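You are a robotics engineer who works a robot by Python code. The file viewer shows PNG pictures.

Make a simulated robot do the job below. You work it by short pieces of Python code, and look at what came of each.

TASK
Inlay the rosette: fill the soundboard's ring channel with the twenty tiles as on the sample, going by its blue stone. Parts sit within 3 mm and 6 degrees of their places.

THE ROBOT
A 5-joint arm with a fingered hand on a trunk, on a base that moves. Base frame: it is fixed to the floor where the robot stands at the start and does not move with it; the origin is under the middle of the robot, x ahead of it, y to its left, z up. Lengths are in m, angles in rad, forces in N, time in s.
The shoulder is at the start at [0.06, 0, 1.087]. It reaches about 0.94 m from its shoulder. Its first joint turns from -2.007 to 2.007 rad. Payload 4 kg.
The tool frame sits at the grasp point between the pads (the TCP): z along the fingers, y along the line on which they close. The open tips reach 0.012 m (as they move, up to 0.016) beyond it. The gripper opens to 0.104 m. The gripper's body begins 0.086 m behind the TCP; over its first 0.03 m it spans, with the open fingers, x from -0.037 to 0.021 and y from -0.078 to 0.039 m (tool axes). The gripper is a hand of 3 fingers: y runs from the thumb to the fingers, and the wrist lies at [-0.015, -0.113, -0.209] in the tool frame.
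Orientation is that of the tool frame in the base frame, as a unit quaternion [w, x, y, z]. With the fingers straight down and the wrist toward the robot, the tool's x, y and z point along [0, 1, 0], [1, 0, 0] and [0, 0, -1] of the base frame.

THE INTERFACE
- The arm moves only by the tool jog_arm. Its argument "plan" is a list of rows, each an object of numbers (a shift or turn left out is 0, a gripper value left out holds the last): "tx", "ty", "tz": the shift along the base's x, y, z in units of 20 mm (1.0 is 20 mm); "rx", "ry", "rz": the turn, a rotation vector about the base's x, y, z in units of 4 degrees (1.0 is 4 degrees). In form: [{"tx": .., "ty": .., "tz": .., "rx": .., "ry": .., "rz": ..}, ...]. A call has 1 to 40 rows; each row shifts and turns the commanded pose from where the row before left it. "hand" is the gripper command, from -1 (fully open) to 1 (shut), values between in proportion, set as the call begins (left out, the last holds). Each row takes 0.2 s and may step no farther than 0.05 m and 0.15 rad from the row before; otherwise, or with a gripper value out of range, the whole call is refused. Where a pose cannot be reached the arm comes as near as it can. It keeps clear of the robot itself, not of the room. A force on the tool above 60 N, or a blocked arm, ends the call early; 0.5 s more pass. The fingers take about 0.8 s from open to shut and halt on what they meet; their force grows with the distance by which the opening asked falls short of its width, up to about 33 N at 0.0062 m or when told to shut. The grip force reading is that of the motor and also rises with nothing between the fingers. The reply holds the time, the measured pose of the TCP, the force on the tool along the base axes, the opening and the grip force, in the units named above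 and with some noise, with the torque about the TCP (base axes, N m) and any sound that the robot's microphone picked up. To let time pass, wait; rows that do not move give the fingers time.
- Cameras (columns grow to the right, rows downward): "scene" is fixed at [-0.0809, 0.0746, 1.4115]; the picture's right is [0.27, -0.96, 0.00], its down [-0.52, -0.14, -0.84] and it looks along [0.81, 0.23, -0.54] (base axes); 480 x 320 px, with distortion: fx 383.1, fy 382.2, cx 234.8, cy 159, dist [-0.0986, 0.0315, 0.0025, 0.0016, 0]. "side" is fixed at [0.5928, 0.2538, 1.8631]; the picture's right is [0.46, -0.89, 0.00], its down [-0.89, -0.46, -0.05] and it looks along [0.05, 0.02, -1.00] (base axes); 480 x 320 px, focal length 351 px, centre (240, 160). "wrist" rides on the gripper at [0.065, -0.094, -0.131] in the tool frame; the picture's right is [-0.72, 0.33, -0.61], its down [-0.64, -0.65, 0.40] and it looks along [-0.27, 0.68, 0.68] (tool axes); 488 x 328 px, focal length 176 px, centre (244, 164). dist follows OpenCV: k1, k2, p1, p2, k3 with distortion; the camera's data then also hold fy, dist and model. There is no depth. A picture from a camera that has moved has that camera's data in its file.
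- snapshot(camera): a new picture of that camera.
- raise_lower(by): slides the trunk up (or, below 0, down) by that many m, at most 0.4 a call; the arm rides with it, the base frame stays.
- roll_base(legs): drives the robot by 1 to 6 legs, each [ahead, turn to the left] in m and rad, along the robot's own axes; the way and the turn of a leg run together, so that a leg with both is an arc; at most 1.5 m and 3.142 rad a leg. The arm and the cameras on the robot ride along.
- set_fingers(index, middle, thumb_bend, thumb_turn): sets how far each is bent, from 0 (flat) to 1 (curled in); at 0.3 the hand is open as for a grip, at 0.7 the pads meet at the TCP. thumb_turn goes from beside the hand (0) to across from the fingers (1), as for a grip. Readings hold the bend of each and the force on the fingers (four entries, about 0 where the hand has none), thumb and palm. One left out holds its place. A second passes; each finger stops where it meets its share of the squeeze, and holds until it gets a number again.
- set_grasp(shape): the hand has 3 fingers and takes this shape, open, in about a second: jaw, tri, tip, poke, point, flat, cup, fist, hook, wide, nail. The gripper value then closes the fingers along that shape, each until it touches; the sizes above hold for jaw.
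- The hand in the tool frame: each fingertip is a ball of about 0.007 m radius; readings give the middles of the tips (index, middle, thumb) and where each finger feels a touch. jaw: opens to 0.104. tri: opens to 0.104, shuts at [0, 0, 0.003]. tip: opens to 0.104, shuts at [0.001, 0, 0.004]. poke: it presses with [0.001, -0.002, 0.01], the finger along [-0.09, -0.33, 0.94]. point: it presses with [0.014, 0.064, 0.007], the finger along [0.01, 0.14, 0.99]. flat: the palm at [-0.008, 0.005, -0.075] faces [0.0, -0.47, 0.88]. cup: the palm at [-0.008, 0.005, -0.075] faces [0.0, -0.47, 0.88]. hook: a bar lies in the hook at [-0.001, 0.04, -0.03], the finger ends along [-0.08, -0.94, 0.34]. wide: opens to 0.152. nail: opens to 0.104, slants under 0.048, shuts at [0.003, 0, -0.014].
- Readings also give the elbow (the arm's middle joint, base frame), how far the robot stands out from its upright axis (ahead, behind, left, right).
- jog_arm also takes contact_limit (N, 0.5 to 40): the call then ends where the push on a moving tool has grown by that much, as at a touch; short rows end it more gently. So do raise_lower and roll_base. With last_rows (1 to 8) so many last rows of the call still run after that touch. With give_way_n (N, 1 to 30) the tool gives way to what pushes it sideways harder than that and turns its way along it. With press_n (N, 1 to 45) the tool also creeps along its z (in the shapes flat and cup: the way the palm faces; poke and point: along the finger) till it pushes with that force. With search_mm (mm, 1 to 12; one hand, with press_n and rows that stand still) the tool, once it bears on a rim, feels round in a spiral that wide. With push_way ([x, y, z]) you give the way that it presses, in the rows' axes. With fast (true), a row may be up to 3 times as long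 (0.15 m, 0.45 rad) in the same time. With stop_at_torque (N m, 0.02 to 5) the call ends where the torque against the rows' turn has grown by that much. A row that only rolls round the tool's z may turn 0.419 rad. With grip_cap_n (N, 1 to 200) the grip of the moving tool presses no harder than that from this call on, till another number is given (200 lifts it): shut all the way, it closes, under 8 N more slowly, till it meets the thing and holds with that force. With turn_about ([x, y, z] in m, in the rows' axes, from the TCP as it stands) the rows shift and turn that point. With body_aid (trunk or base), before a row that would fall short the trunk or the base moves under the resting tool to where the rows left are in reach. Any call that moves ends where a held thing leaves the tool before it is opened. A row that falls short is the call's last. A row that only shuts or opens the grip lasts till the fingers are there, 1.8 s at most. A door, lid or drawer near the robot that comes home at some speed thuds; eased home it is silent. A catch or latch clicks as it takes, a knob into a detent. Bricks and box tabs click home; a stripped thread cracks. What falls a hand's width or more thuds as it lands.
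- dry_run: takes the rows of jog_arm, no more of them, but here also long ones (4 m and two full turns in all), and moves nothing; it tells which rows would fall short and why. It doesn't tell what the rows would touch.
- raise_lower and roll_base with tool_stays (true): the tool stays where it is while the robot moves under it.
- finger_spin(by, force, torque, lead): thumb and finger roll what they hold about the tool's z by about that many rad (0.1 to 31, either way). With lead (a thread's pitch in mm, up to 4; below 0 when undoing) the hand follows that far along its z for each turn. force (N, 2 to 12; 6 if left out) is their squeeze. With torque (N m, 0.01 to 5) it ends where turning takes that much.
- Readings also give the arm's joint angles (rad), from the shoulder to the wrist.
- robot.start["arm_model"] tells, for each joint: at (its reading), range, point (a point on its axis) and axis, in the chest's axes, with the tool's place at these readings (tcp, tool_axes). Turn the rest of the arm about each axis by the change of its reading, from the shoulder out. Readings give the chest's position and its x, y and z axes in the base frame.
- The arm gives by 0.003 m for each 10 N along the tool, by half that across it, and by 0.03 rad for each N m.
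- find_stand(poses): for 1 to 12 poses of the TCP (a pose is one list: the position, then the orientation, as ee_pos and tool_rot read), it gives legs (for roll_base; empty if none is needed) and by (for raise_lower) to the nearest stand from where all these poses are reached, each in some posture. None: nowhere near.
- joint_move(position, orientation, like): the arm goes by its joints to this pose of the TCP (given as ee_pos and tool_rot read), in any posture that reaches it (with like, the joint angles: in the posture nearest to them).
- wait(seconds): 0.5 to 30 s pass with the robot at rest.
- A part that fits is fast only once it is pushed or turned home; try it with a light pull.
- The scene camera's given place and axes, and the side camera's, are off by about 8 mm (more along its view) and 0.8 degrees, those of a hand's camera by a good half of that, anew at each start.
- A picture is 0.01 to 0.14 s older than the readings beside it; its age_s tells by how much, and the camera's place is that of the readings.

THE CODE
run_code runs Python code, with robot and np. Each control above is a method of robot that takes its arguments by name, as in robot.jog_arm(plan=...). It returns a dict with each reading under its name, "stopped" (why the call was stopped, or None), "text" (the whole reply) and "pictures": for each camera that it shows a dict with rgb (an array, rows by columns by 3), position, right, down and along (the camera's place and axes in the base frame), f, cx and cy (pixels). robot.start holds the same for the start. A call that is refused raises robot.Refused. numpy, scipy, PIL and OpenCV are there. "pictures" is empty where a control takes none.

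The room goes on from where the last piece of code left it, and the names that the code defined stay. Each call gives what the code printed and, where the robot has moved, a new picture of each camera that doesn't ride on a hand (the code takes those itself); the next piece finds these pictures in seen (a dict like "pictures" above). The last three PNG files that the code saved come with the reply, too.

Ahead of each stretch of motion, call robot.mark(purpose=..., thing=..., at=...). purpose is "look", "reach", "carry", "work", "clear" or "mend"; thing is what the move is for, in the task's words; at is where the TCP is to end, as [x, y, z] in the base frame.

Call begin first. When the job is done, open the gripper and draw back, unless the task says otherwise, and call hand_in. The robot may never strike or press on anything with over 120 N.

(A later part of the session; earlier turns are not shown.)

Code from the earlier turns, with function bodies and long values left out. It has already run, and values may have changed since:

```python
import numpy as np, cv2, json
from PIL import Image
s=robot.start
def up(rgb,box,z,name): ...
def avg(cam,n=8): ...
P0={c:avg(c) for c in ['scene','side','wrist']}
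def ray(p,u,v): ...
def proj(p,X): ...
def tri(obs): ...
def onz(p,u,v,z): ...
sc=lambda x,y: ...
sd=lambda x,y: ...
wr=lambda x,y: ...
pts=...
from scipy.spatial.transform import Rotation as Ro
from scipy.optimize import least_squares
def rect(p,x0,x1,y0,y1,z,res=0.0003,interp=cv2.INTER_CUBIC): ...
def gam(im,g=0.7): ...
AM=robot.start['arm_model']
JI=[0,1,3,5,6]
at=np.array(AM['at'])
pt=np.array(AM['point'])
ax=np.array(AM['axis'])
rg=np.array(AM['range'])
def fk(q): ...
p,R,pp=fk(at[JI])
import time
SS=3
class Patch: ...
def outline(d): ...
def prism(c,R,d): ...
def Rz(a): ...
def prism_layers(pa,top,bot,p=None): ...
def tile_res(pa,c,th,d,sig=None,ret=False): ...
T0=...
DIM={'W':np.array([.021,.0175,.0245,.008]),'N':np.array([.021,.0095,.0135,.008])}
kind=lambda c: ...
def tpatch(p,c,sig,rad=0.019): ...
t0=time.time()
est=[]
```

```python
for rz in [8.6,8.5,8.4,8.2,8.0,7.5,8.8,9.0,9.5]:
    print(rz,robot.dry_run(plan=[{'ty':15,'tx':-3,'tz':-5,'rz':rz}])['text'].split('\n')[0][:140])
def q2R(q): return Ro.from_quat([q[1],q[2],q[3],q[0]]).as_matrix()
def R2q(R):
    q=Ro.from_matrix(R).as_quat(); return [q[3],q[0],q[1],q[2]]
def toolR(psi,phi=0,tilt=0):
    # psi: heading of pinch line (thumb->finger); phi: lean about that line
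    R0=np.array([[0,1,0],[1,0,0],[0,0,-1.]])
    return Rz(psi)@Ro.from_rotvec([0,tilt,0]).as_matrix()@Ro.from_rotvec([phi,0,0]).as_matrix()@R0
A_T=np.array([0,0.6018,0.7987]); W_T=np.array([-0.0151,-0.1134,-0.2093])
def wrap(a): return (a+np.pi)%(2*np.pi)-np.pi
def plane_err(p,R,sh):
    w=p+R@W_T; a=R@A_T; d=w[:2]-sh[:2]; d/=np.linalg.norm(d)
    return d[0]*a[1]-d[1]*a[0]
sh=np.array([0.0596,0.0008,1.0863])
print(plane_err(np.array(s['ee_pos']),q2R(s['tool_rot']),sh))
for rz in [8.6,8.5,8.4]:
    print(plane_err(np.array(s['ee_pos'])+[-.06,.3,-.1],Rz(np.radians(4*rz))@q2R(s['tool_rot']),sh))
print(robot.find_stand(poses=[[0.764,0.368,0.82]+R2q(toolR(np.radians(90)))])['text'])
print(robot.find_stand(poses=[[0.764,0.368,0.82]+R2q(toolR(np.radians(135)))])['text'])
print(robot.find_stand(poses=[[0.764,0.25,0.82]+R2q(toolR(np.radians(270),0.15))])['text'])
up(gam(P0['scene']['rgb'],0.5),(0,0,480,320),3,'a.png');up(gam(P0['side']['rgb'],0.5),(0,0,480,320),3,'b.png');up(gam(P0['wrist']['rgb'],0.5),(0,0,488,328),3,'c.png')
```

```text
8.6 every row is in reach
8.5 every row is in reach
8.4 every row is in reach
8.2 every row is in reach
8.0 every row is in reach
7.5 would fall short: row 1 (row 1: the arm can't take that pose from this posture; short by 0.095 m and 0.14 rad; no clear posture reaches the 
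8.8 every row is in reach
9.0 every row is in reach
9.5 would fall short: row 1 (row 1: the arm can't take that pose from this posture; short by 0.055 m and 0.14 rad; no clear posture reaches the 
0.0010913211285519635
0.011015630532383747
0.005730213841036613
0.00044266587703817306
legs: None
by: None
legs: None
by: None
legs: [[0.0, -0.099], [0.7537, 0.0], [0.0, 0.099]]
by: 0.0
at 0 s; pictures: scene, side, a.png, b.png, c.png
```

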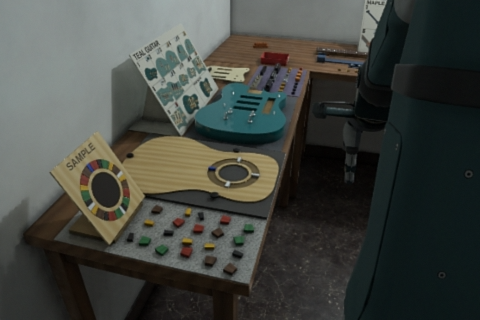

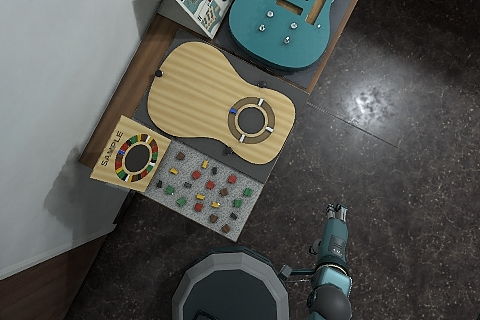

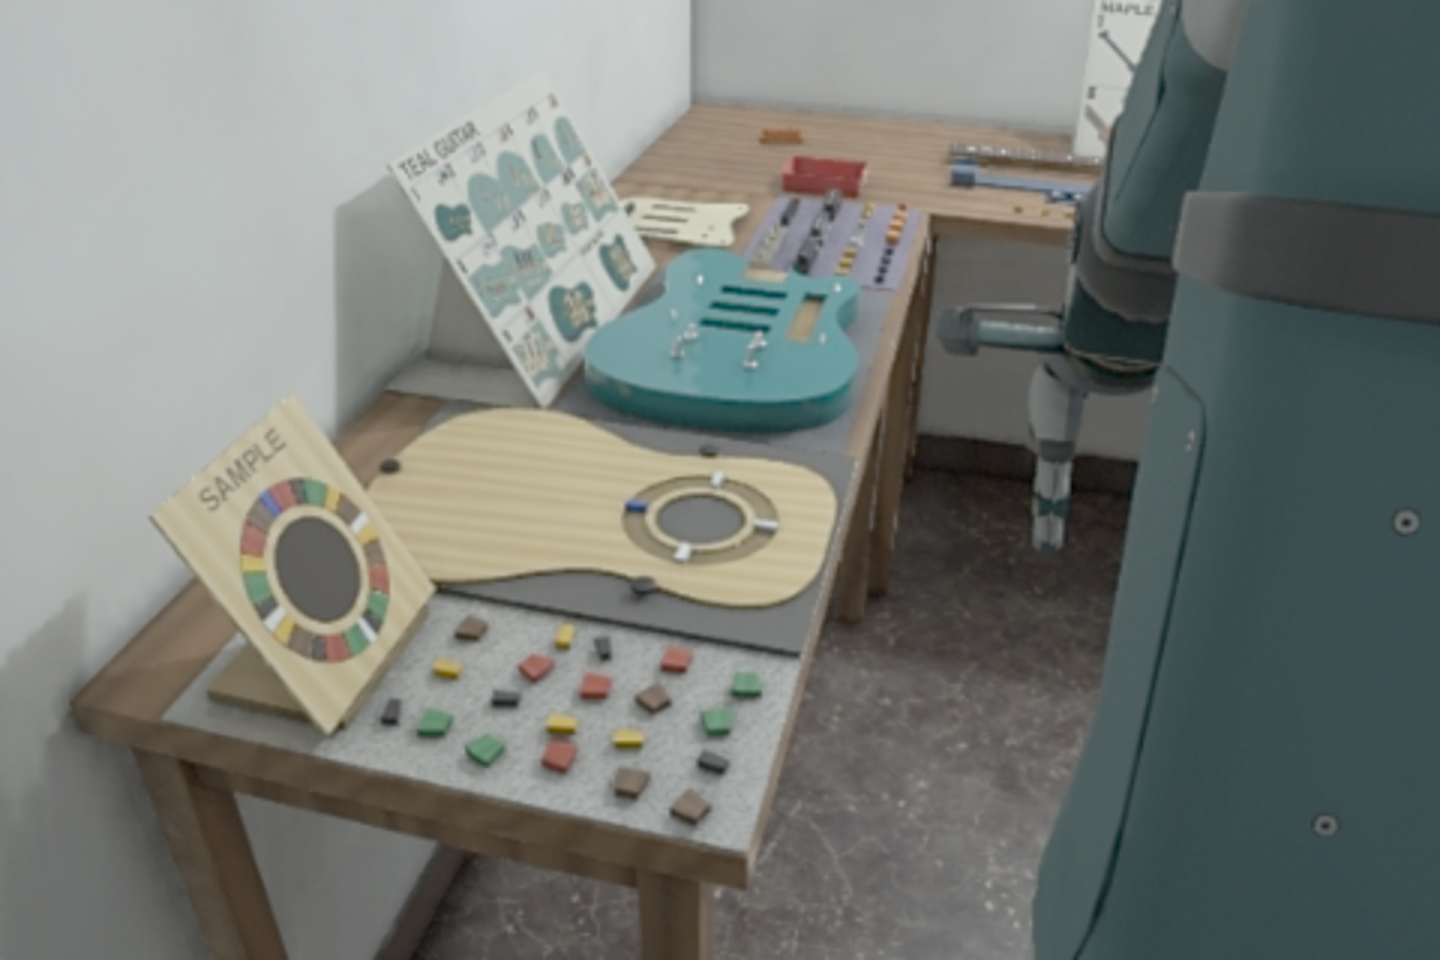

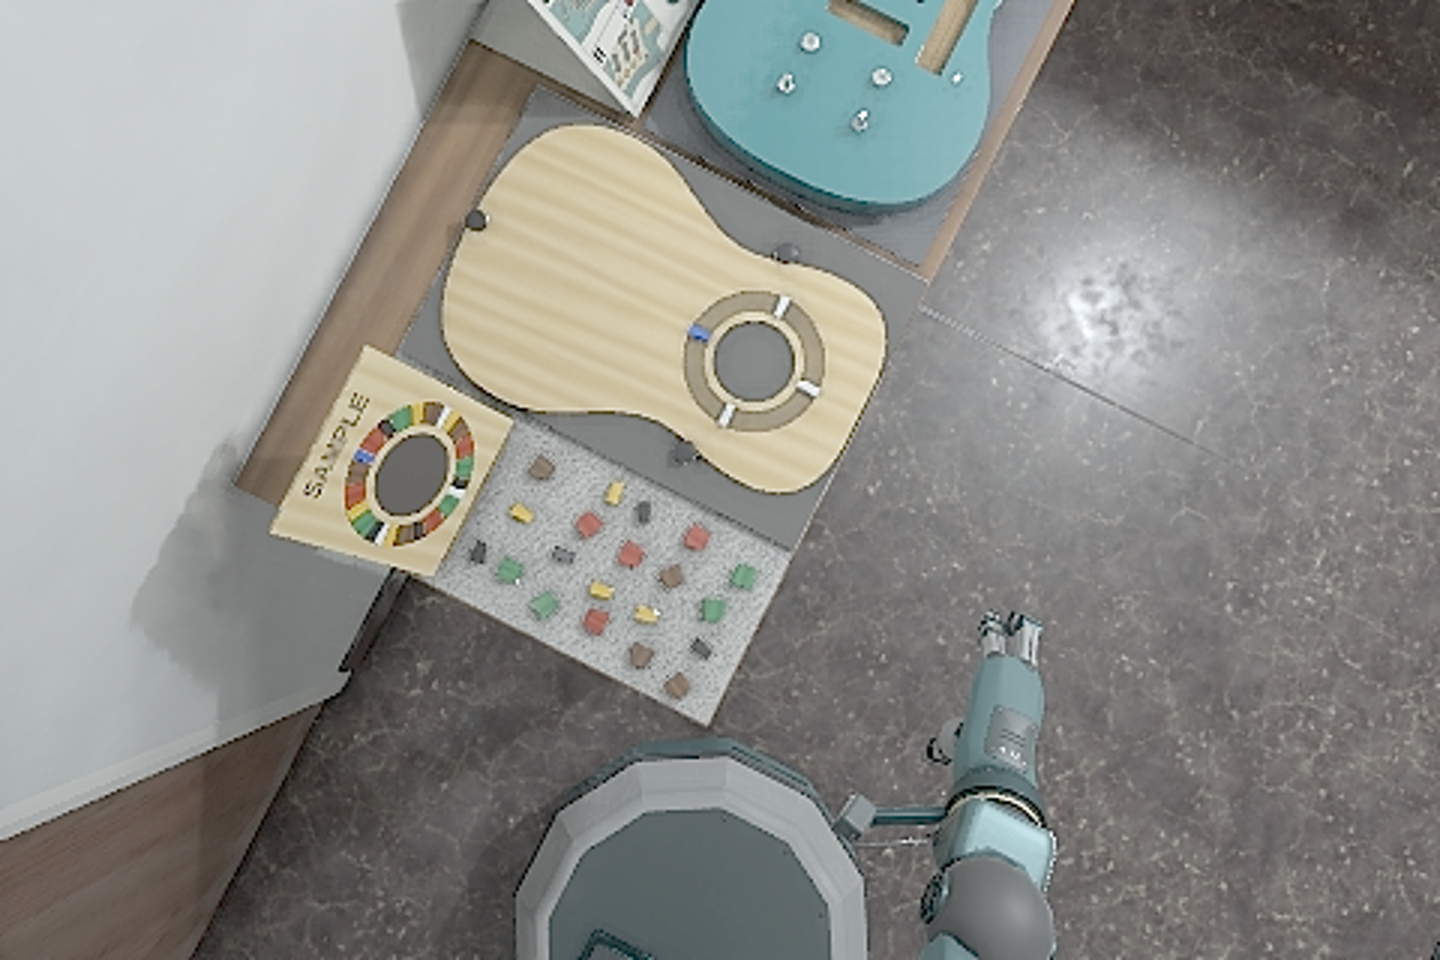

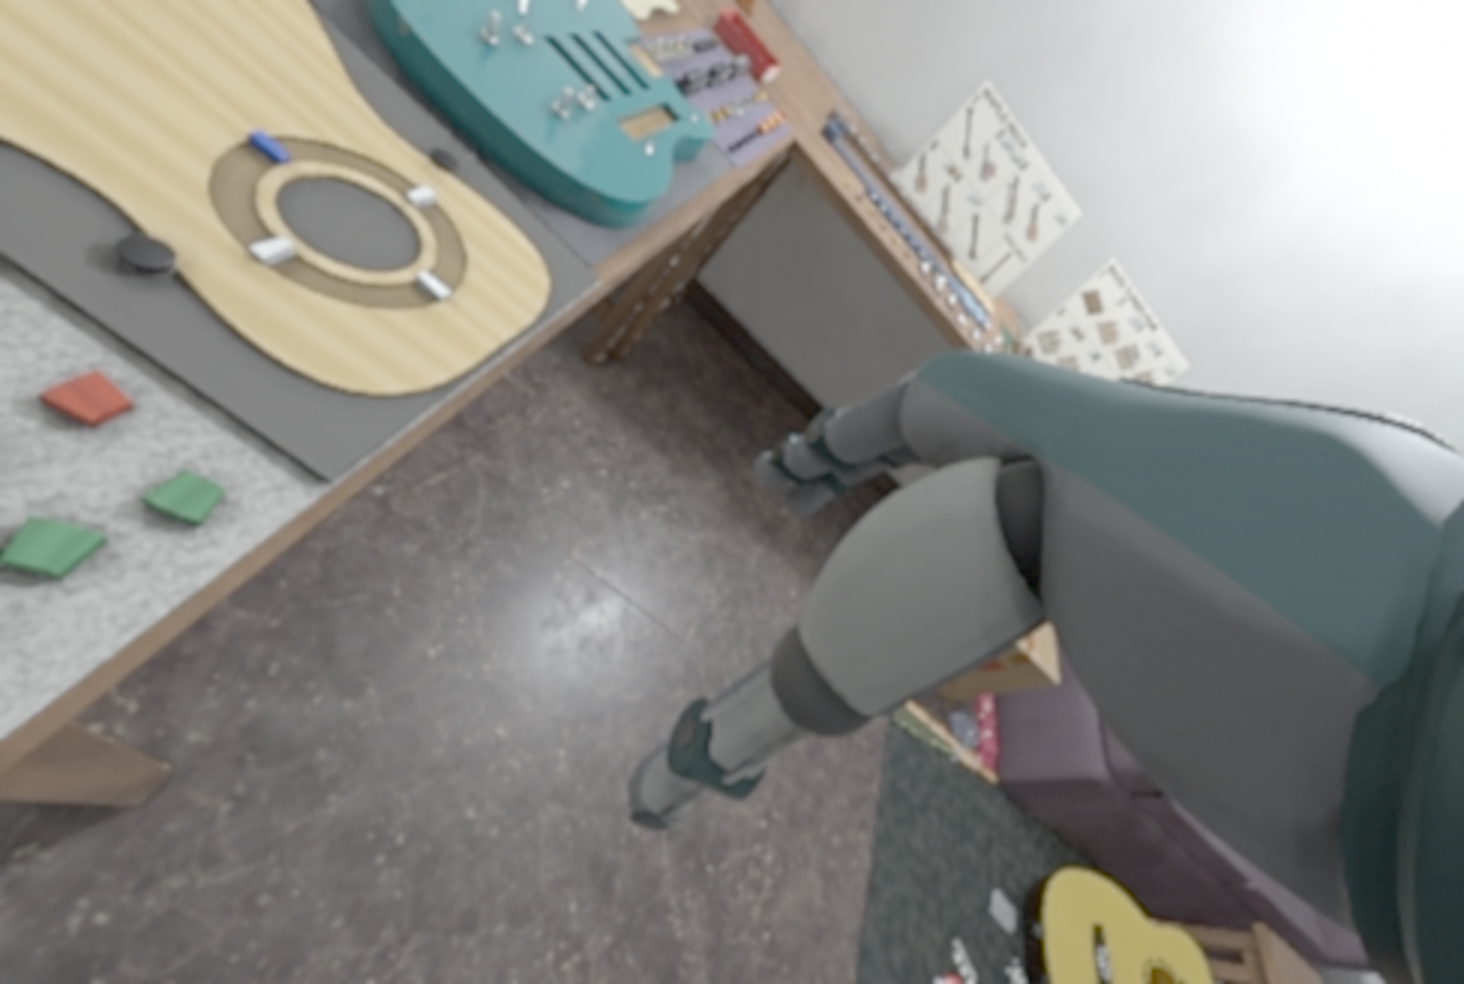

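```python
R0=np.array([[0,1,0],[1,0,0],[0,0,-1.]]); a0=R0@A_T; a0/=np.linalg.norm(a0)
def Ry(a): return Ro.from_rotvec([0,a,0]).as_matrix()
def pose_from(p,beta,gamma,sh):
    M=Ry(beta)@Ro.from_rotvec(a0*gamma).as_matrix()@R0
    l=-(M@W_T)[1]; dp=p[:2]-sh[:2]
    az=np.arctan2(dp[1],dp[0])-np.arcsin(l/np.linalg.norm(dp))
    return Rz(az)@M,az
def bg_from(p,R,sh):
    w=p+R@W_T; az=np.arctan2(w[1]-sh[1],w[0]-sh[0]); M=Rz(-az)@R; a=M@A_T
    beta=wrap(np.arctan2(a[0],a[2])-np.arctan2(a0[0],a0[2]))
    G=Ry(-beta)@M@R0.T; q=Ro.from_matrix(G).as_quat()
    gamma=wrap(2*np.arctan2(q[:3]@a0,q[3]))
    return beta,gamma,az
L1,L2=0.34138,0.35658
_e=pt[3]-pt[1];_f=pt[5]-pt[3]; E0=np.arctan2(_e[0],_e[2]);F0=np.arctan2(_f[0],_f[2])
def joints(p,R,sh,head):
    beta,gamma,az=bg_from(p,R,sh); w=p+R@W_T
    r=np.hypot(*(w[:2]-sh[:2]));h=w[2]-sh[2];D=np.hypot(r,h)
    if D>L1+L2-0.001: return None
    b=np.arctan2(r,h); e=b-np.arccos((L1*L1+D*D-L2*L2)/(2*L1*D)); f=b+np.arccos((L2*L2+D*D-L1*L1)/(2*L2*D))
    q2=at[1]+e-E0; q4=at[3]+(f-e)-(F0-E0); q6=at[5]+beta-(f-F0)
    return np.array([-wrap(az-head),q2,q4,q6,gamma])
LIM=rg[JI]
def margin(q):
    if q is None: return -1
    return np.min(np.minimum(q-LIM[:,0],LIM[:,1]-q))
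class St: pass
S=St(); S.log=[]
def upd(r,sync=False):
    S.r=r; S.p=np.array(r['ee_pos']); S.R=q2R(r['tool_rot']); S.ch=np.array(r['chest position']); A=np.array(r['chest axes'])
    S.head=np.arctan2(A[0][1],A[0][0]); S.sh=S.ch+0.06*np.array([np.cos(S.head),np.sin(S.head),0]); S.q=np.array(r['joint angles'])[JI]
    S.tips=np.array(r['fingertips']); S.F=np.array(r['wrist_force']); S.w=r['grip_width']
    if sync or r.get('stopped'): S.cp=S.p.copy(); S.cR=S.R.copy()
    S.log.append({k:v for k,v in r.items() if k not in('pictures','text')})
    return r
upd(robot.start,True)
print(joints(S.p,S.R,S.sh,S.head),S.q)
def rows_from(poses,p0=None,R0_=None):
    p=S.cp if p0 is None else p0; R=S.cR if R0_ is None else R0_; rows=[]
    for pn,Rn in poses:
        d=(pn-p)/0.02; w=np.degrees(Ro.from_matrix(Rn@R.T).as_rotvec())/4
        rows.append(dict(tx=float(d[0]),ty=float(d[1]),tz=float(d[2]),rx=float(w[0]),ry=float(w[1]),rz=float(w[2]))); p,R=pn,Rn
    return rows
def path(way,step=0.04,astep=0.125,smooth=0.25,nmin=1,start=None,sh=None):
    # way: list of (p,beta,gamma); rounded corners, eased ends; every row is a reachable pose
    sh=S.sh if sh is None else sh
    p0,R_=start if start else (S.cp,S.cR)
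    b,g,_=bg_from(p0,R_,sh)
    W=np.array([np.r_[p0,b,g]]+[np.r_[p,b_,g_] for p,b_,g_ in way])
    def seglen(A,B):
        Ra,_=pose_from(A[:3],A[3],A[4],sh);Rb,_=pose_from(B[:3],B[3],B[4],sh)
        return max(np.linalg.norm(B[:3]-A[:3])/step,Ro.from_matrix(Rb@Ra.T).magnitude()/astep)
    D=[W[0]]
    for i in range(1,len(W)):
        A,B=W[i-1],W[i]
        A2=A+(B-A)*smooth if i>1 else A; B2=B-(B-A)*smooth if i<len(W)-1 else B
        for u in np.linspace(0,1,13)[1:]: D.append(A2+(B2-A2)*u)
        if i<len(W)-1:
            C2=B+(W[i+1]-B)*smooth
            for u in np.linspace(0,1,9)[1:]: D.append((1-u)**2*B2+2*u*(1-u)*B+u*u*C2)
    D=np.array(D); c=np.r_[0,np.cumsum([seglen(D[i],D[i+1])+1e-9 for i in range(len(D)-1)])]
    n=max(int(np.ceil(c[-1]+(1.0 if c[-1]>1.5 else 0))),nmin)
    v=np.ones(n)
    if n>2: v[0]=.55;v[-1]=.45
    u=np.cumsum(v)/v.sum()*c[-1]; out=[]
    for ui in u:
        X=np.array([np.interp(ui,c,D[:,k]) for k in range(5)]); out.append((X[:3],pose_from(X[:3],X[3],X[4],sh)[0]))
    return out
def run(poses,**kw):
    m=min(margin(joints(p,R,S.sh,S.head)) for p,R in poses)
    assert m>0,('joint margin',m)
    for i in range(0,len(poses),40):
        ch=poses[i:i+40]; r=robot.jog_arm(plan=rows_from(ch),**kw); S.cp,S.cR=ch[-1][0].copy(),ch[-1][1].copy(); upd(r)
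        if r['stopped']: print('STOPPED',r['stopped']); break
    return r
def brief():
    print('t',S.r['clock'],'p',S.p,'err mm',np.round((S.p-S.cp)*1e3,1),'rot err deg',np.round(np.degrees(Ro.from_matrix(S.R@S.cR.T).as_rotvec()),2),'F',S.F,'w',S.w,'ff',S.r['finger_force'])
w0=robot.start['pictures']['wrist']; Rt=q2R(s['tool_rot'])
CAM_P=Rt.T@(w0['position']-np.array(s['ee_pos'])); CAM_R=Rt.T@np.stack([w0['right'],w0['down'],w0['along']],1)
print(CAM_P,CAM_R.T)
def camat(p,R,cp=None,cR=None):
    cp=CAM_P if cp is None else cp; cR=CAM_R if cR is None else cR
    M=R@cR; return dict(position=p+R@cp,right=M[:,0],down=M[:,1],along=M[:,2],f=175.6,cx=244.,cy=164.)
ims=[]
for P_ in [(0.56,0.18,0.92),(0.56,0.24,0.89),(0.55,0.30,0.88),(0.53,0.37,0.88)]:
    P_=np.array(P_);R,az=pose_from(P_,0,0,S.sh);c=camat(P_,R);im=P0['wrist']['rgb'].copy()
    for e in est:
        u=proj(c,[e[1],e[2],.8])[0];cv2.circle(im,(int(u[0]),int(u[1])),5,(255,0,255),-1)
    for a in np.arange(0,6.28,.3):
        u=proj(c,[.764+.062*np.cos(a),.306+.062*np.sin(a),.8])[0];cv2.circle(im,(int(u[0]),int(u[1])),2,(0,255,255),-1)
    ims.append(im)
Image.fromarray(np.vstack([np.hstack(ims[:2]),np.hstack(ims[2:])])).save('a.png')
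```

```text
[-0.005   0.1498  2.0755  0.2719  0.0054] [-0.007  0.15   2.082  0.264  0.005]
[ 0.0658 -0.0944 -0.1307] [[-0.7189  0.3256 -0.6142]
 [-0.6412 -0.6518  0.4048]
 [-0.2685  0.6848  0.6774]]
at 0 s; pictures: a.png
```

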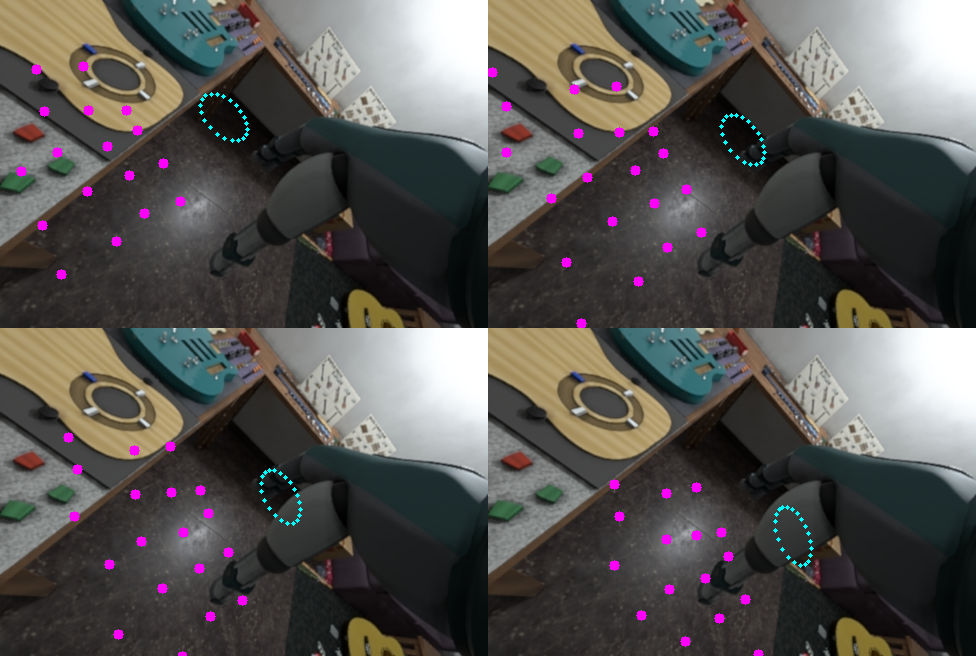

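```python
VIEWS=[]
def wview(n=10):
    p=avg('wrist',n); p['tp']=S.p.copy(); p['tR']=S.R.copy(); p['tips']=S.tips.copy(); p['t']=S.r['clock']; p['q']=S.q.copy()
    VIEWS.append(p); return p
tgt=np.array([0.535,0.225,0.895])
robot.mark(purpose='reach',thing='tiles',at=tgt.tolist())
r=run(path([(tgt,0,0)])); brief(); print(r['text'])
V=wview()
print(V['position']-camat(S.p,S.R)['position'])
for i in range(4): print(robot.snapshot(camera='wrist')['pictures']['wrist']['position'])
up(V['rgb'],(0,0,488,328),3,'a.png')
Image.fromarray(gam(rect(V,0.41,0.62,0.17,0.5,0.80))).save('b.png')
```

```text
t 2.0 p [0.5352 0.2221 0.894 ] err mm [ 0.2 -2.9 -1. ] rot err deg [-0.13  0.22 -0.18] F [-0.5 -0.4 -0.5] w 0.1035 ff 0.1
clock: 2.0
ee_pos: [0.5352, 0.2221, 0.894]
tool_rot: [-0.001, 0.549, 0.836, -0.002]
wrist_force: [-0.5, -0.4, -0.5]
wrist_torque: [0.01, 0.0, 0.0]
grip_width: 0.1035
finger_force: 0.1
shape: jaw
bend: [0.3, 0.3, 0.3, 0.97]
finger forces: [0.1, 0.0, 0.1, 0.0, 0.0, 0.1]
fingertips: [[0.0054, 0.0583, 0.0024], [-0.011, 0.0589, 0.0042], [0.0004, -0.059, 0.0021]]
joint angles: [-0.408, 0.45, 0.0, 2.094, 0.0, -0.047, 0.0]
elbow: [0.2275, 0.0717, 1.3755]
joints allow a turn about the tool's z of: [0.0, 0.0]
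trunk travel left (down, up): [-0.6, 0.39]
robot x, y, heading: [0.0005, 0.0026, -0.008]
stands out: [0.613, 0.286, 0.326, 0.326]
chest position: [-0.0004, 0.001, 1.0862]
chest axes: [[1.0, 0.0, 0.0], [0.0, 1.0, -0.0002], [0.0, 0.0002, 1.0]]
[ 0.0006 -0.0002  0.0007]
[0.4235 0.2451 1.0258]
[0.4235 0.2451 1.0258]
[0.4235 0.2451 1.0258]
[0.4235 0.2451 1.0258]
at 2 s; pictures: scene, side, a.png, b.png
```

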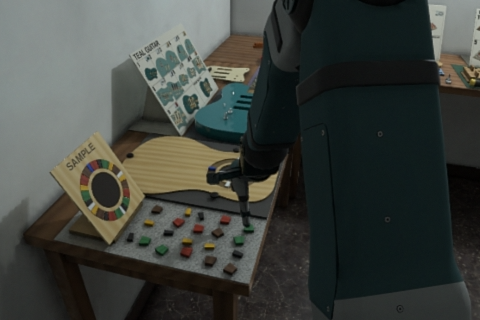

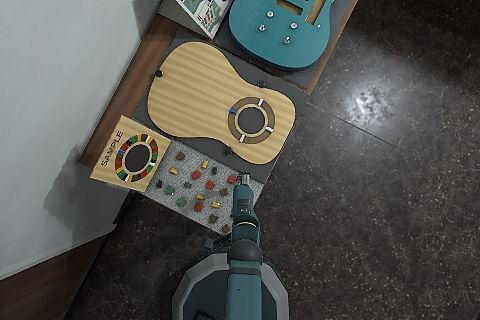

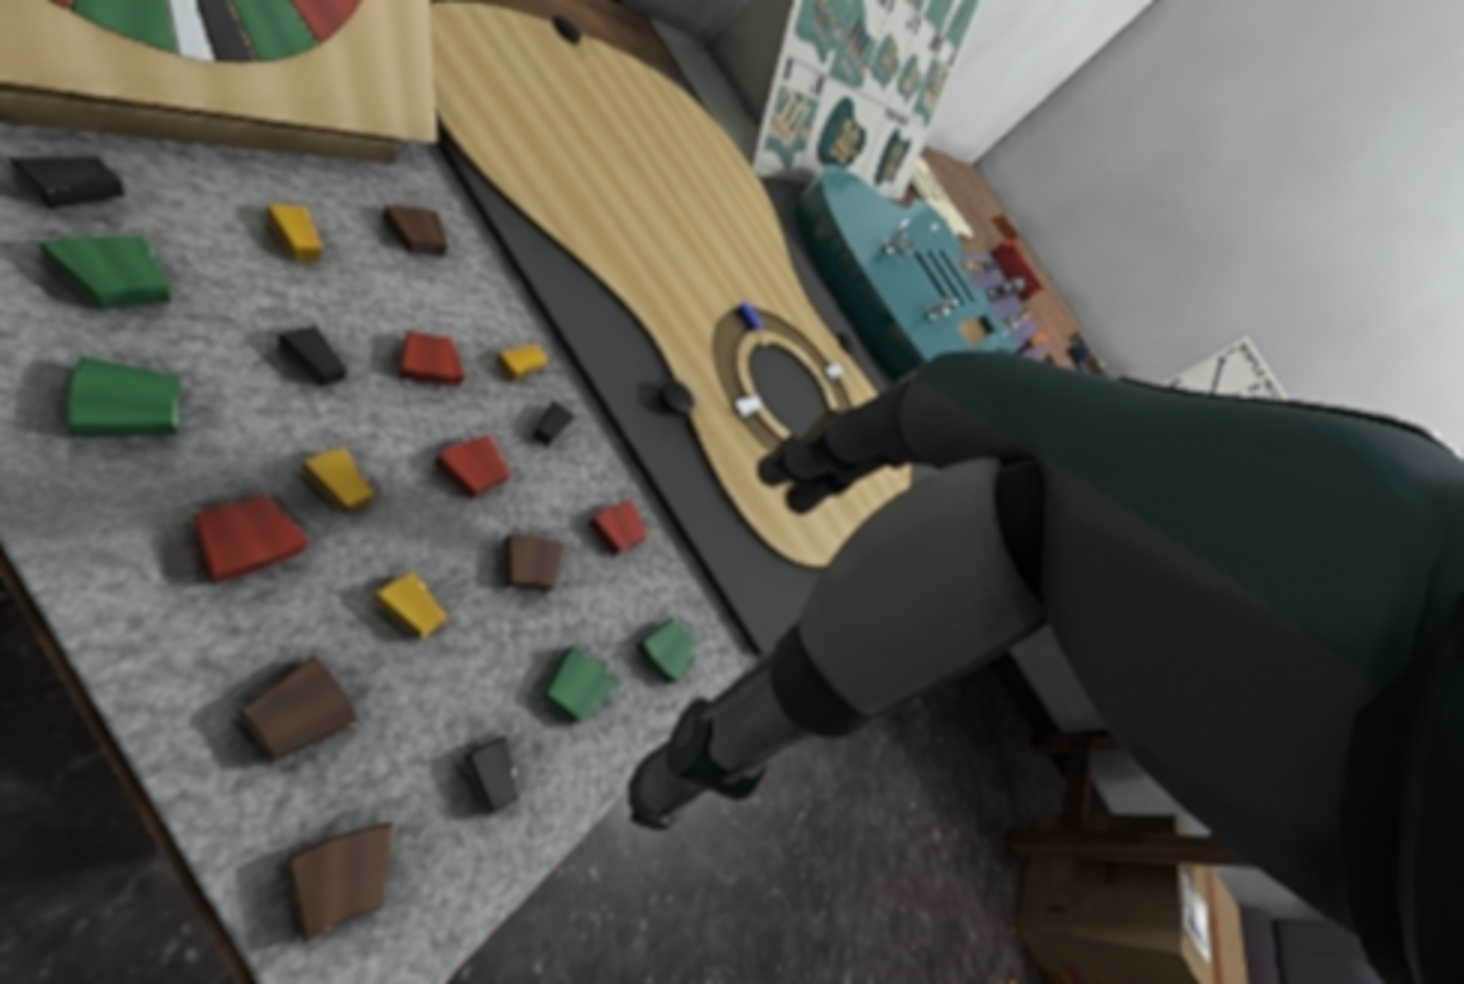

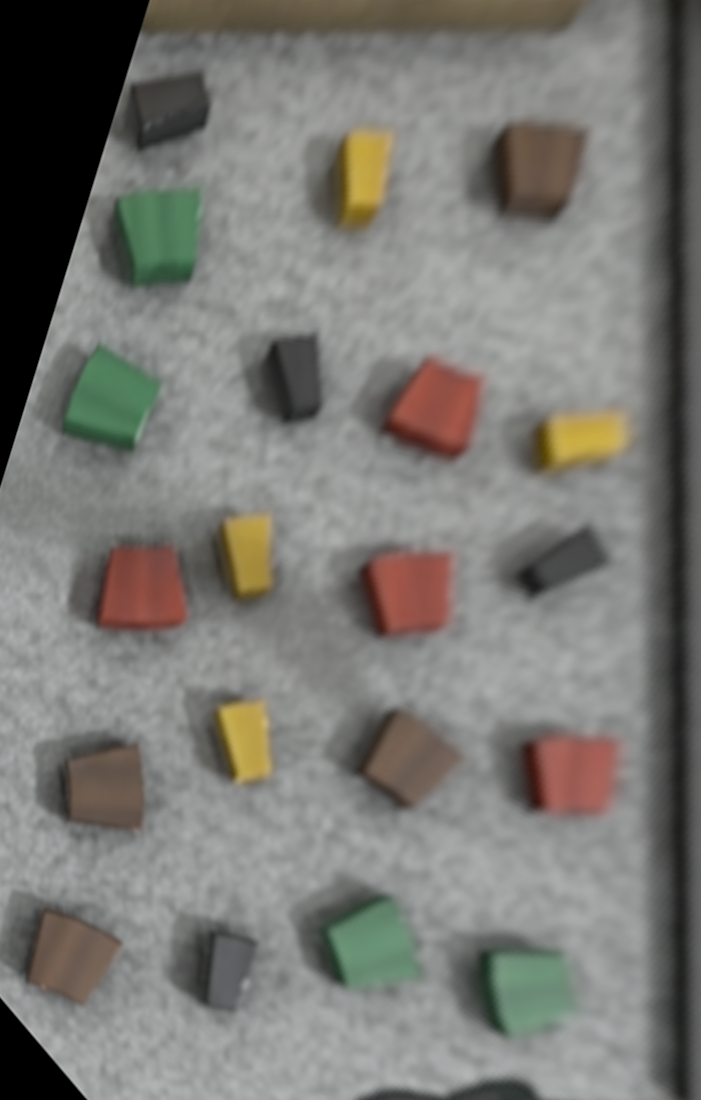

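```python
V1=V
ths=[195,87,92,97,153,104,250,189,277,99,97,24,1,103,53,94,71,81,20,195]
t0=time.time()
TW=[]
for i,e in enumerate(est):
    col=e[0];d=DIM[kind(col)]; c=np.array([e[1]-0.002,e[2]-0.002,.796])
    pa=tpatch(V1,c,0.7,rad=0.021); out=[]
    for th in np.radians(ths[i]+np.array([0,90,180,270] if kind(col)=='W' else [0,180])):
        r=least_squares(lambda v:tile_res(pa,c+[v[0]/1e3,v[1]/1e3,0],v[2]/10,d),[0,0,th*10],max_nfev=12)
        out.append((r.cost,np.degrees(r.x[2]/10)%360,r.x))
    out.sort(key=lambda o:o[0]);b=out[0]
    TW.append([col,c[0]+b[2][0]/1e3,c[1]+b[2][1]/1e3,b[1]])
    print(i,col,np.round(TW[-1][1:3],4),round(b[1],1),round(b[0]),'alt',round(out[1][1]),round(out[1][0]))
print(time.time()-t0)
up(gam(V1['rgb']),(50,150,190,325),6,'a.png');up(gam(V1['rgb']),(0,0,160,160),7,'b.png')
```

```text
0 K [0.4601 0.4684] 200.6 864665 alt 24 1222745
1 Y [0.5194 0.4488] 91.9 369788 alt 281 421603
2 B [0.5726 0.4523] 98.4 140255 alt 2 145725
3 G [0.4566 0.4311] 105.7 545919 alt 16 597374
4 G [0.4414 0.3823] 247.5 462234 alt 349 498485
5 K [0.4991 0.3883] 110.3 316375 alt 288 376139
6 R [0.5419 0.38  ] 244.7 222533 alt 348 252907
7 Y [0.5855 0.3686] 184.0 144532 alt 1 175027
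8 R [0.4523 0.3259] 268.8 537419 alt 170 585095
9 Y [0.4849 0.3334] 99.4 780494 alt 288 837513
10 R [0.5329 0.3225] 94.9 204834 alt 193 220145
11 K [0.5803 0.3328] 197.4 82296 alt 18 90287
12 B [0.4397 0.2654] 264.1 578671 alt 360 582017
13 Y [0.4837 0.2777] 101.9 508930 alt 292 568253
14 B [0.532  0.2731] 227.2 182366 alt 323 182434
15 R [0.582  0.2675] 90.3 137634 alt 186 152431
16 B [0.4273 0.2136] 252.3 859562 alt 162 860710
17 K [0.4762 0.2094] 231.8 482438 alt 68 531303
18 G [0.5196 0.2159] 109.4 270954 alt 205 280135
19 G [0.5684 0.2029] 192.5 175919 alt 88 195875
24.277843236923218
at 2 s; pictures: a.png, b.png
```

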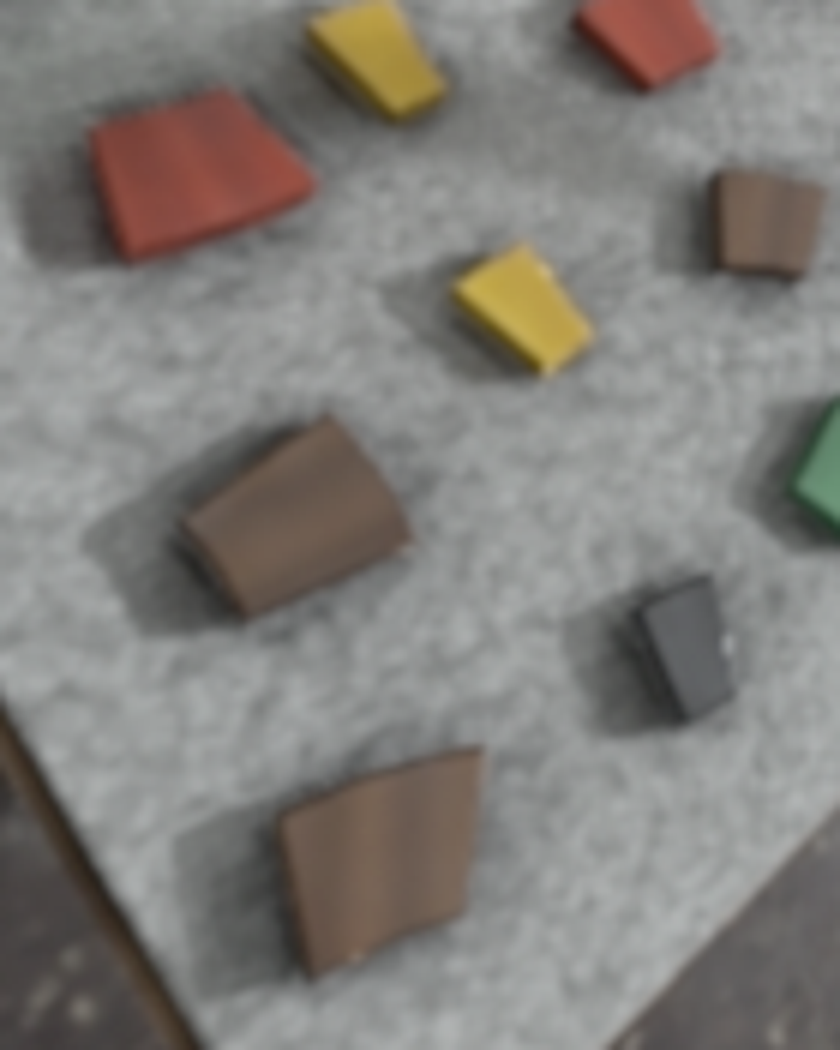

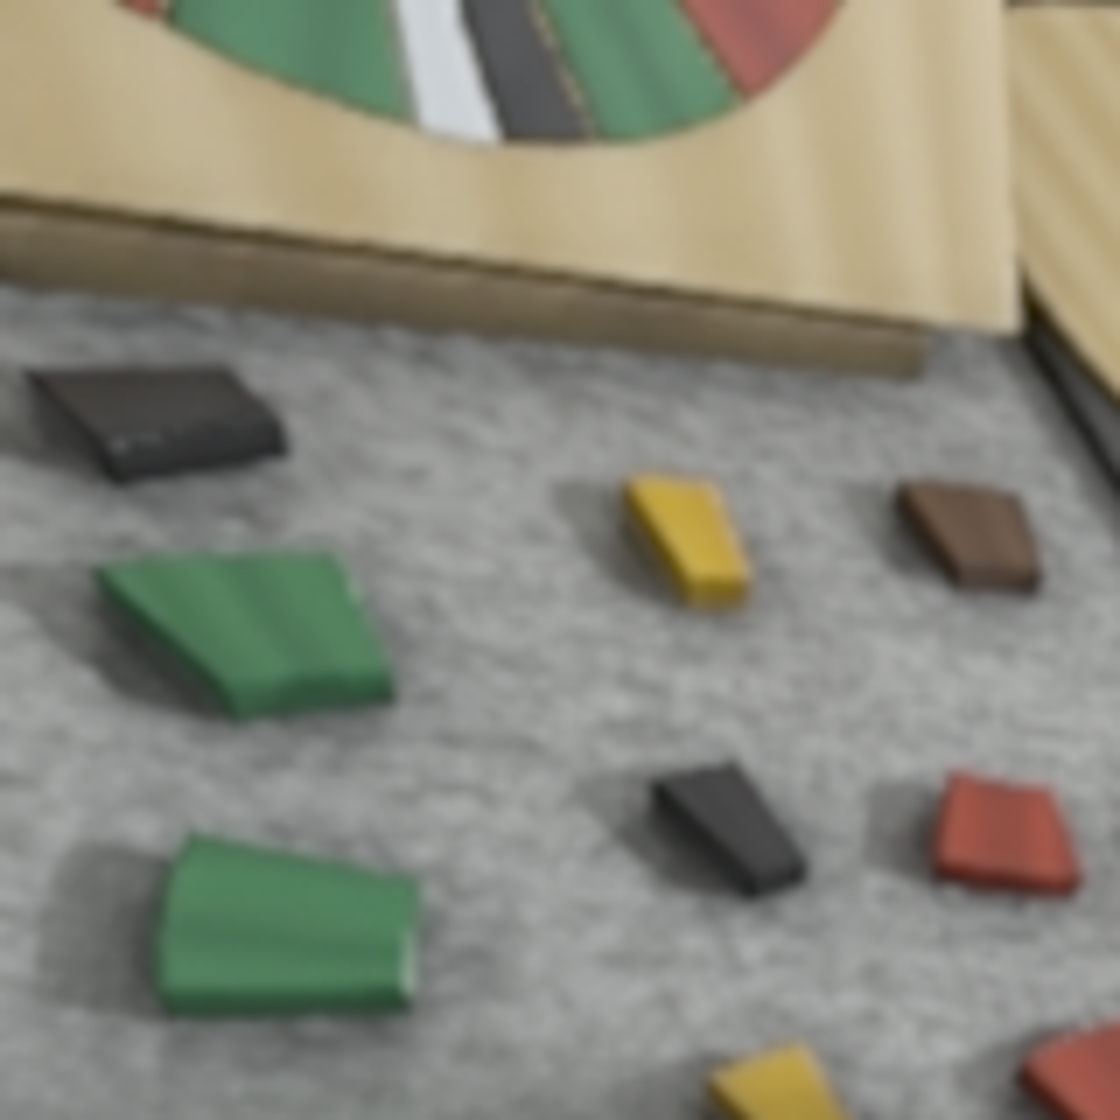

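```python
def rays(p,U,V):
    fy=p.get('fy',p['f'])
    if 'dist' in p:
        K=np.array([[p['f'],0,p['cx']],[0,fy,p['cy']],[0,0,1]])
        xy=cv2.undistortPoints(np.stack([U.ravel(),V.ravel()],1)[:,None],K,np.array(p['dist']))[:,0]; x=xy[:,0].reshape(U.shape);y=xy[:,1].reshape(U.shape)
    else: x=(U-p['cx'])/p['f'];y=(V-p['cy'])/fy
    return np.stack([x,y,np.ones_like(x)],-1).astype(np.float32)
def camM(p): return np.stack([p['right'],p['down'],p['along']],1)
RM=0.062
def sdf_tile(x,y,d):
    # tile frame: origin at mid radius, x outward. d = (half radial length, half angle, half width at mid radius, thickness)
    r=np.hypot(x+RM,y)
    return np.maximum(np.abs(r-RM)-d[0],(np.abs(y)-d[2])*np.cos(d[1])-x*np.sin(d[1]))
LIGHT=np.array([-0.9,0.25])
def tile_cov(pa,c,R,d,p=None,shadow=False,nl=6):
    p=p or pa.p
    if not hasattr(pa,'D'): pa.D=rays(pa.p,pa.U,pa.V)
    D=pa.D@(R.T@camM(p)).T.astype(np.float32); o=R.T@(p['position']-c)
    ax_=D[...,0]/D[...,2];ay_=D[...,1]/D[...,2]
    k=np.float32(1/(abs((c-p['position'])@p['along'])/p['f']/SS*1.5))
    t=d[3]; s_=[sdf_tile(np.float32(o[0])+ax_*np.float32(z-o[2]),np.float32(o[1])+ay_*np.float32(z-o[2]),d) for z in np.linspace(t/2,-t/2,nl)]
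    cv=lambda s:np.clip(.5-s*k,0,1).astype(np.float64)
    top=cv(s_[0]); sil=cv(np.min(s_,0))
    if not shadow: return sil,top
    x=o[0]+ax_*(-t/2-o[2]);y=o[1]+ay_*(-t/2-o[2]); l=R.T@np.r_[LIGHT,0]
    sh_=cv(np.min([sdf_tile(x-l[0]*h,y-l[1]*h,d) for h in np.linspace(0,t,5)],0))
    ao=np.exp(-np.clip(s_[-1],0,1)/0.004)
    return sil,top,sh_,ao
CW=np.array([[.45/1.732]*3,[.707,-.707,0],[.408,.408,-.816]])
def lin_res(pa,B,ret=False):
    B=np.stack([b.ravel() for b in B],1); Y=pa.im.reshape(-1,3); w=pa.wt[:,None]
    C=np.linalg.solve((B*w).T@(B*w)+1e-2*np.eye(B.shape[1]),(B*w).T@(Y*w))
    if ret: return (B@C).reshape(pa.im.shape),C
    return (((B@C-Y)@CW.T)*w).ravel()
def tres(pa,c,th,d,p=None,sig=None,ret=False):
    sil,top,sh_,ao=tile_cov(pa,np.array(c),Rz(th),d,p,True)
    bg=1-sil
    return lin_res(pa,[pa.down(b,sig) for b in (bg,bg*sh_,bg*ao,top,sil-top)],ret)
DIM={'W':np.array([.0108,np.radians(10),.0104,.008]),'N':np.array([.0108,np.radians(5.5),.0055,.008])}
ths=[195,87,92,97,153,104,250,189,277,99,97,24,1,103,53,94,71,81,20,195]
ZT=0.807
def lsq(f,x0,n=12,h=0.03):
    x=np.array(x0,float); r=f(x); lam=1e-3
    for it in range(n):
        J=np.stack([(f(x+h*e)-r)/h for e in np.eye(len(x))],1); H=J.T@J; g=J.T@r; ok=False
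        for k in range(5):
            dx=-np.linalg.solve(H+lam*np.diag(np.diag(H)+1e-9),g); r2=f(x+dx)
            if r2@r2<r@r: x=x+dx;r=r2;lam/=4;ok=True;break
            lam*=8
        if not ok or np.abs(dx).max()<0.015: break
    return x,r@r/2,H,r
t0=time.time(); TW2=[]
for i,e in enumerate(TW):
    col=e[0];d=DIM[kind(col)]; c=onz(V1,*proj(V1,[e[1],e[2],.796])[0],ZT)
    pa=tpatch(V1,c,0.75,rad=0.021); out=[]
    for th in np.radians(ths[i]+np.array([0,90,180,270] if kind(col)=='W' else [0,180])):
        x,cost,H,_=lsq(lambda v:tres(pa,c+[v[0]/1e3,v[1]/1e3,0],v[2]/10,d),[0,0,th*10])
        out.append((cost,np.degrees(x[2]/10)%360,x))
    out.sort(key=lambda o:o[0]);b=out[0]
    TW2.append([col,c[0]+b[2][0]/1e3,c[1]+b[2][1]/1e3,b[1]])
    print(i,col,np.round(TW2[-1][1:3],4),round(b[1],1),round(b[0]),'alt',round(out[1][1]),round(out[1][0]))
print(time.time()-t0)
```

```text
0 K [0.4593 0.4596] 195.8 94058 alt 16 109071
1 Y [0.5154 0.4388] 85.8 30446 alt 269 58623
2 B [0.5664 0.4418] 84.7 12623 alt 349 16382
3 G [0.4568 0.4225] 94.8 67182 alt 188 98735
4 G [0.4424 0.3744] 156.4 99128 alt 67 107545
5 K [0.4966 0.381 ] 100.2 37177 alt 277 44770
6 R [0.5367 0.3723] 247.3 36709 alt 343 45097
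7 Y [0.5788 0.3626] 186.5 33301 alt 7 47248
8 R [0.4517 0.3204] 269.9 115127 alt 174 139556
9 Y [0.482  0.3289] 96.1 174169 alt 279 210128
10 R [0.5288 0.3186] 95.0 34238 alt 186 40618
11 K [0.5735 0.3275] 28.3 9862 alt 205 12983
12 B [0.4402 0.2633] 2.5 95502 alt 265 110316
13 Y [0.4814 0.2758] 100.4 55550 alt 286 103489
14 B [0.5284 0.2705] 52.1 25286 alt 321 26895
15 R [0.5758 0.2662] 88.8 15023 alt 181 24528
16 B [0.4301 0.2141] 62.9 207113 alt 329 207534
17 K [0.4755 0.2099] 75.0 63719 alt 253 75844
18 G [0.5174 0.217 ] 18.9 27556 alt 110 45711
19 G [0.5626 0.2048] 191.4 18265 alt 92 22778
30.086337566375732
at 2 s; pictures: none, as the robot has not moved
```

```python
t0=time.time()
pas=[tpatch(V1,np.array([e[1],e[2],ZT]),0.75,rad=0.020) for e in TW2]
def fitdims(idx,d0):
    def f(v):
        d=d0+np.array([v[0]/1e3,v[1]/50,v[2]/1e3,v[3]/1e3]); sig=0.75+v[4]/5; out=[]
        for n,i in enumerate(idx):
            e=TW2[i];u=v[5+3*n:8+3*n]
            out.append(tres(pas[i],[e[1]+u[0]/1e3,e[2]+u[1]/1e3,ZT],np.radians(e[3])+u[2]/10,d,sig=sig))
        return np.concatenate(out)
    x,c,H,r=lsq(f,np.zeros(5+3*len(idx)),n=8)
    d=d0+np.array([x[0]/1e3,x[1]/50,x[2]/1e3,x[3]/1e3])
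    print('L',2e3*d[0],'ang',2*np.degrees(d[1]),'w',2e3*d[2],'t',1e3*d[3],'sig',.75+x[4]/5,c,np.sqrt(np.diag(np.linalg.inv(H))[:5])*r.std()*3)
    return d
dW=fitdims([3,4,6,10,12,16,18],DIM['W']); dN=fitdims([1,5,7,13,17],DIM['N'])
print(time.time()-t0)
tl=[]
for i in [3,4,12,16,5,13,17]:
    e=TW2[i];m,C=tres(pas[i],[e[1],e[2],ZT],np.radians(e[3]),dW if kind(e[0])=='W' else dN,ret=True)
    im=np.vstack([pas[i].im,m,128+2*(pas[i].im-m)*pas[i].wt.reshape(m.shape[:2])[...,None]])
    tl.append(cv2.resize(np.clip(im,0,255).astype(np.uint8),(240,660),interpolation=cv2.INTER_CUBIC))
Image.fromarray(gam(np.hstack(tl))).save('a.png')
```

```text
L 21.137374271726117 ang 21.94363455312677 w 21.267453560315328 t 9.371804810911666 sig 1.534577863231196 313322.1870413603 [0.0353 0.2003 0.0366 0.076  0.1625]
L 21.35786516025438 ang 10.822963244913648 w 11.388643187390304 t 8.647174279527826 sig 1.3377625023765773 168703.41619385374 [0.0442 0.2164 0.0377 0.0858 0.1571]
20.824987173080444
at 2 s; pictures: a.png
```

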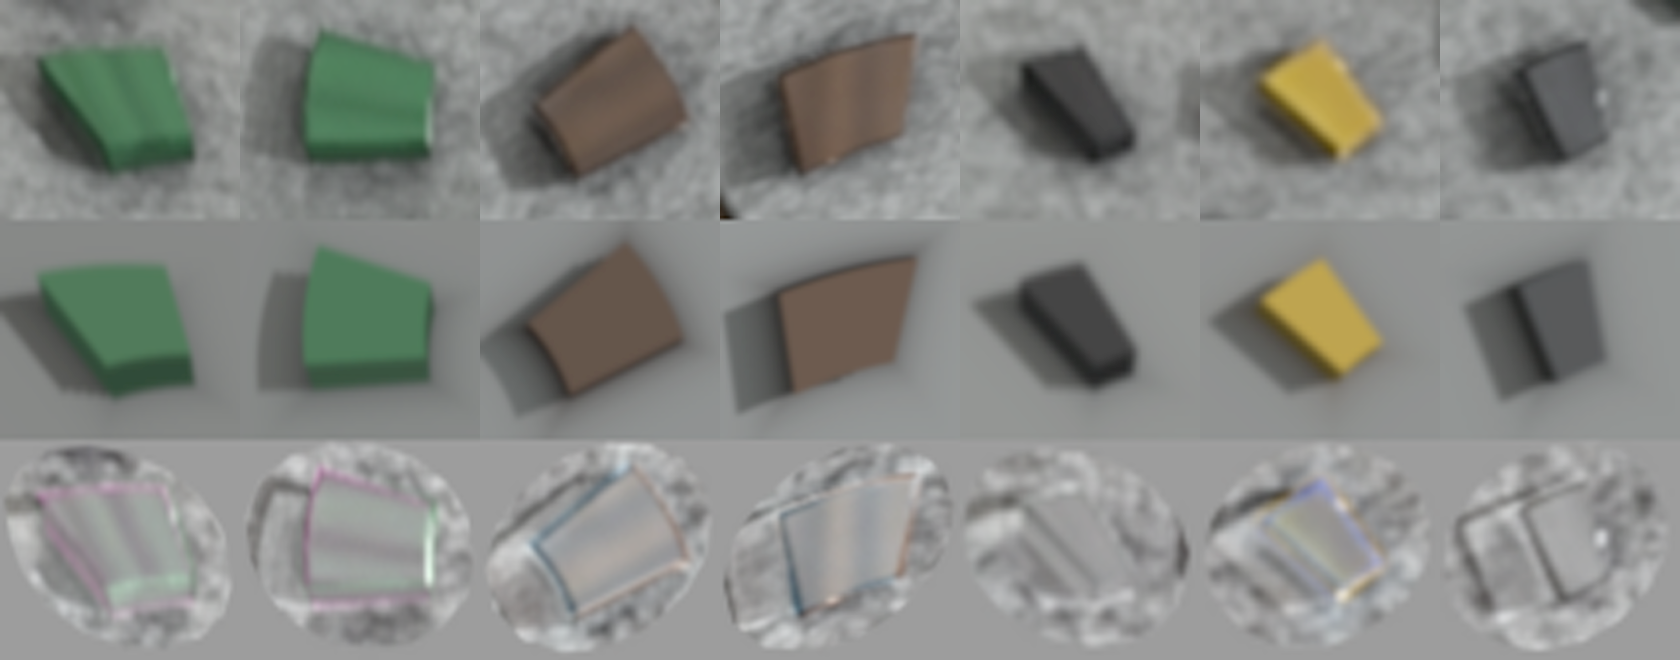

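```python
def chscale(ch,s_,cx=243.5,cy=163.5):
    M=np.array([[1+s_,0,-s_*cx],[0,1+s_,-s_*cy]],np.float32)
    return cv2.warpAffine(ch,M,(ch.shape[1],ch.shape[0]),flags=cv2.INTER_LANCZOS4|cv2.WARP_INVERSE_MAP,borderMode=cv2.BORDER_REPLICATE)
im=V1['f32']; sat=im.max(2)-im.min(2); grey=cv2.erode((cv2.GaussianBlur(sat,(0,0),1)<14).astype(np.uint8),np.ones((9,9)))>0; grey[:8]=0;grey[-8:]=0;grey[:,:8]=0;grey[:,-8:]=0
hp=lambda a:a-cv2.GaussianBlur(a,(0,0),4)
for k in (0,2):
    ss=np.arange(-.005,.0051,.001); print(k,[round(float((hp(chscale(im[...,k].copy(),s_))-hp(im[...,1].copy()))[grey].std()),3) for s_ in ss])
up(gam(V1['rgb']),(225,90,300,165),14,'a.png')
```

```text
0 [2.724, 2.24, 1.758, 1.291, 0.9, 0.723, 0.922, 1.323, 1.797, 2.285, 2.778]
2 [2.731, 2.235, 1.737, 1.241, 0.798, 0.55, 0.77, 1.21, 1.711, 2.217, 2.724]
at 2 s; pictures: a.png
```

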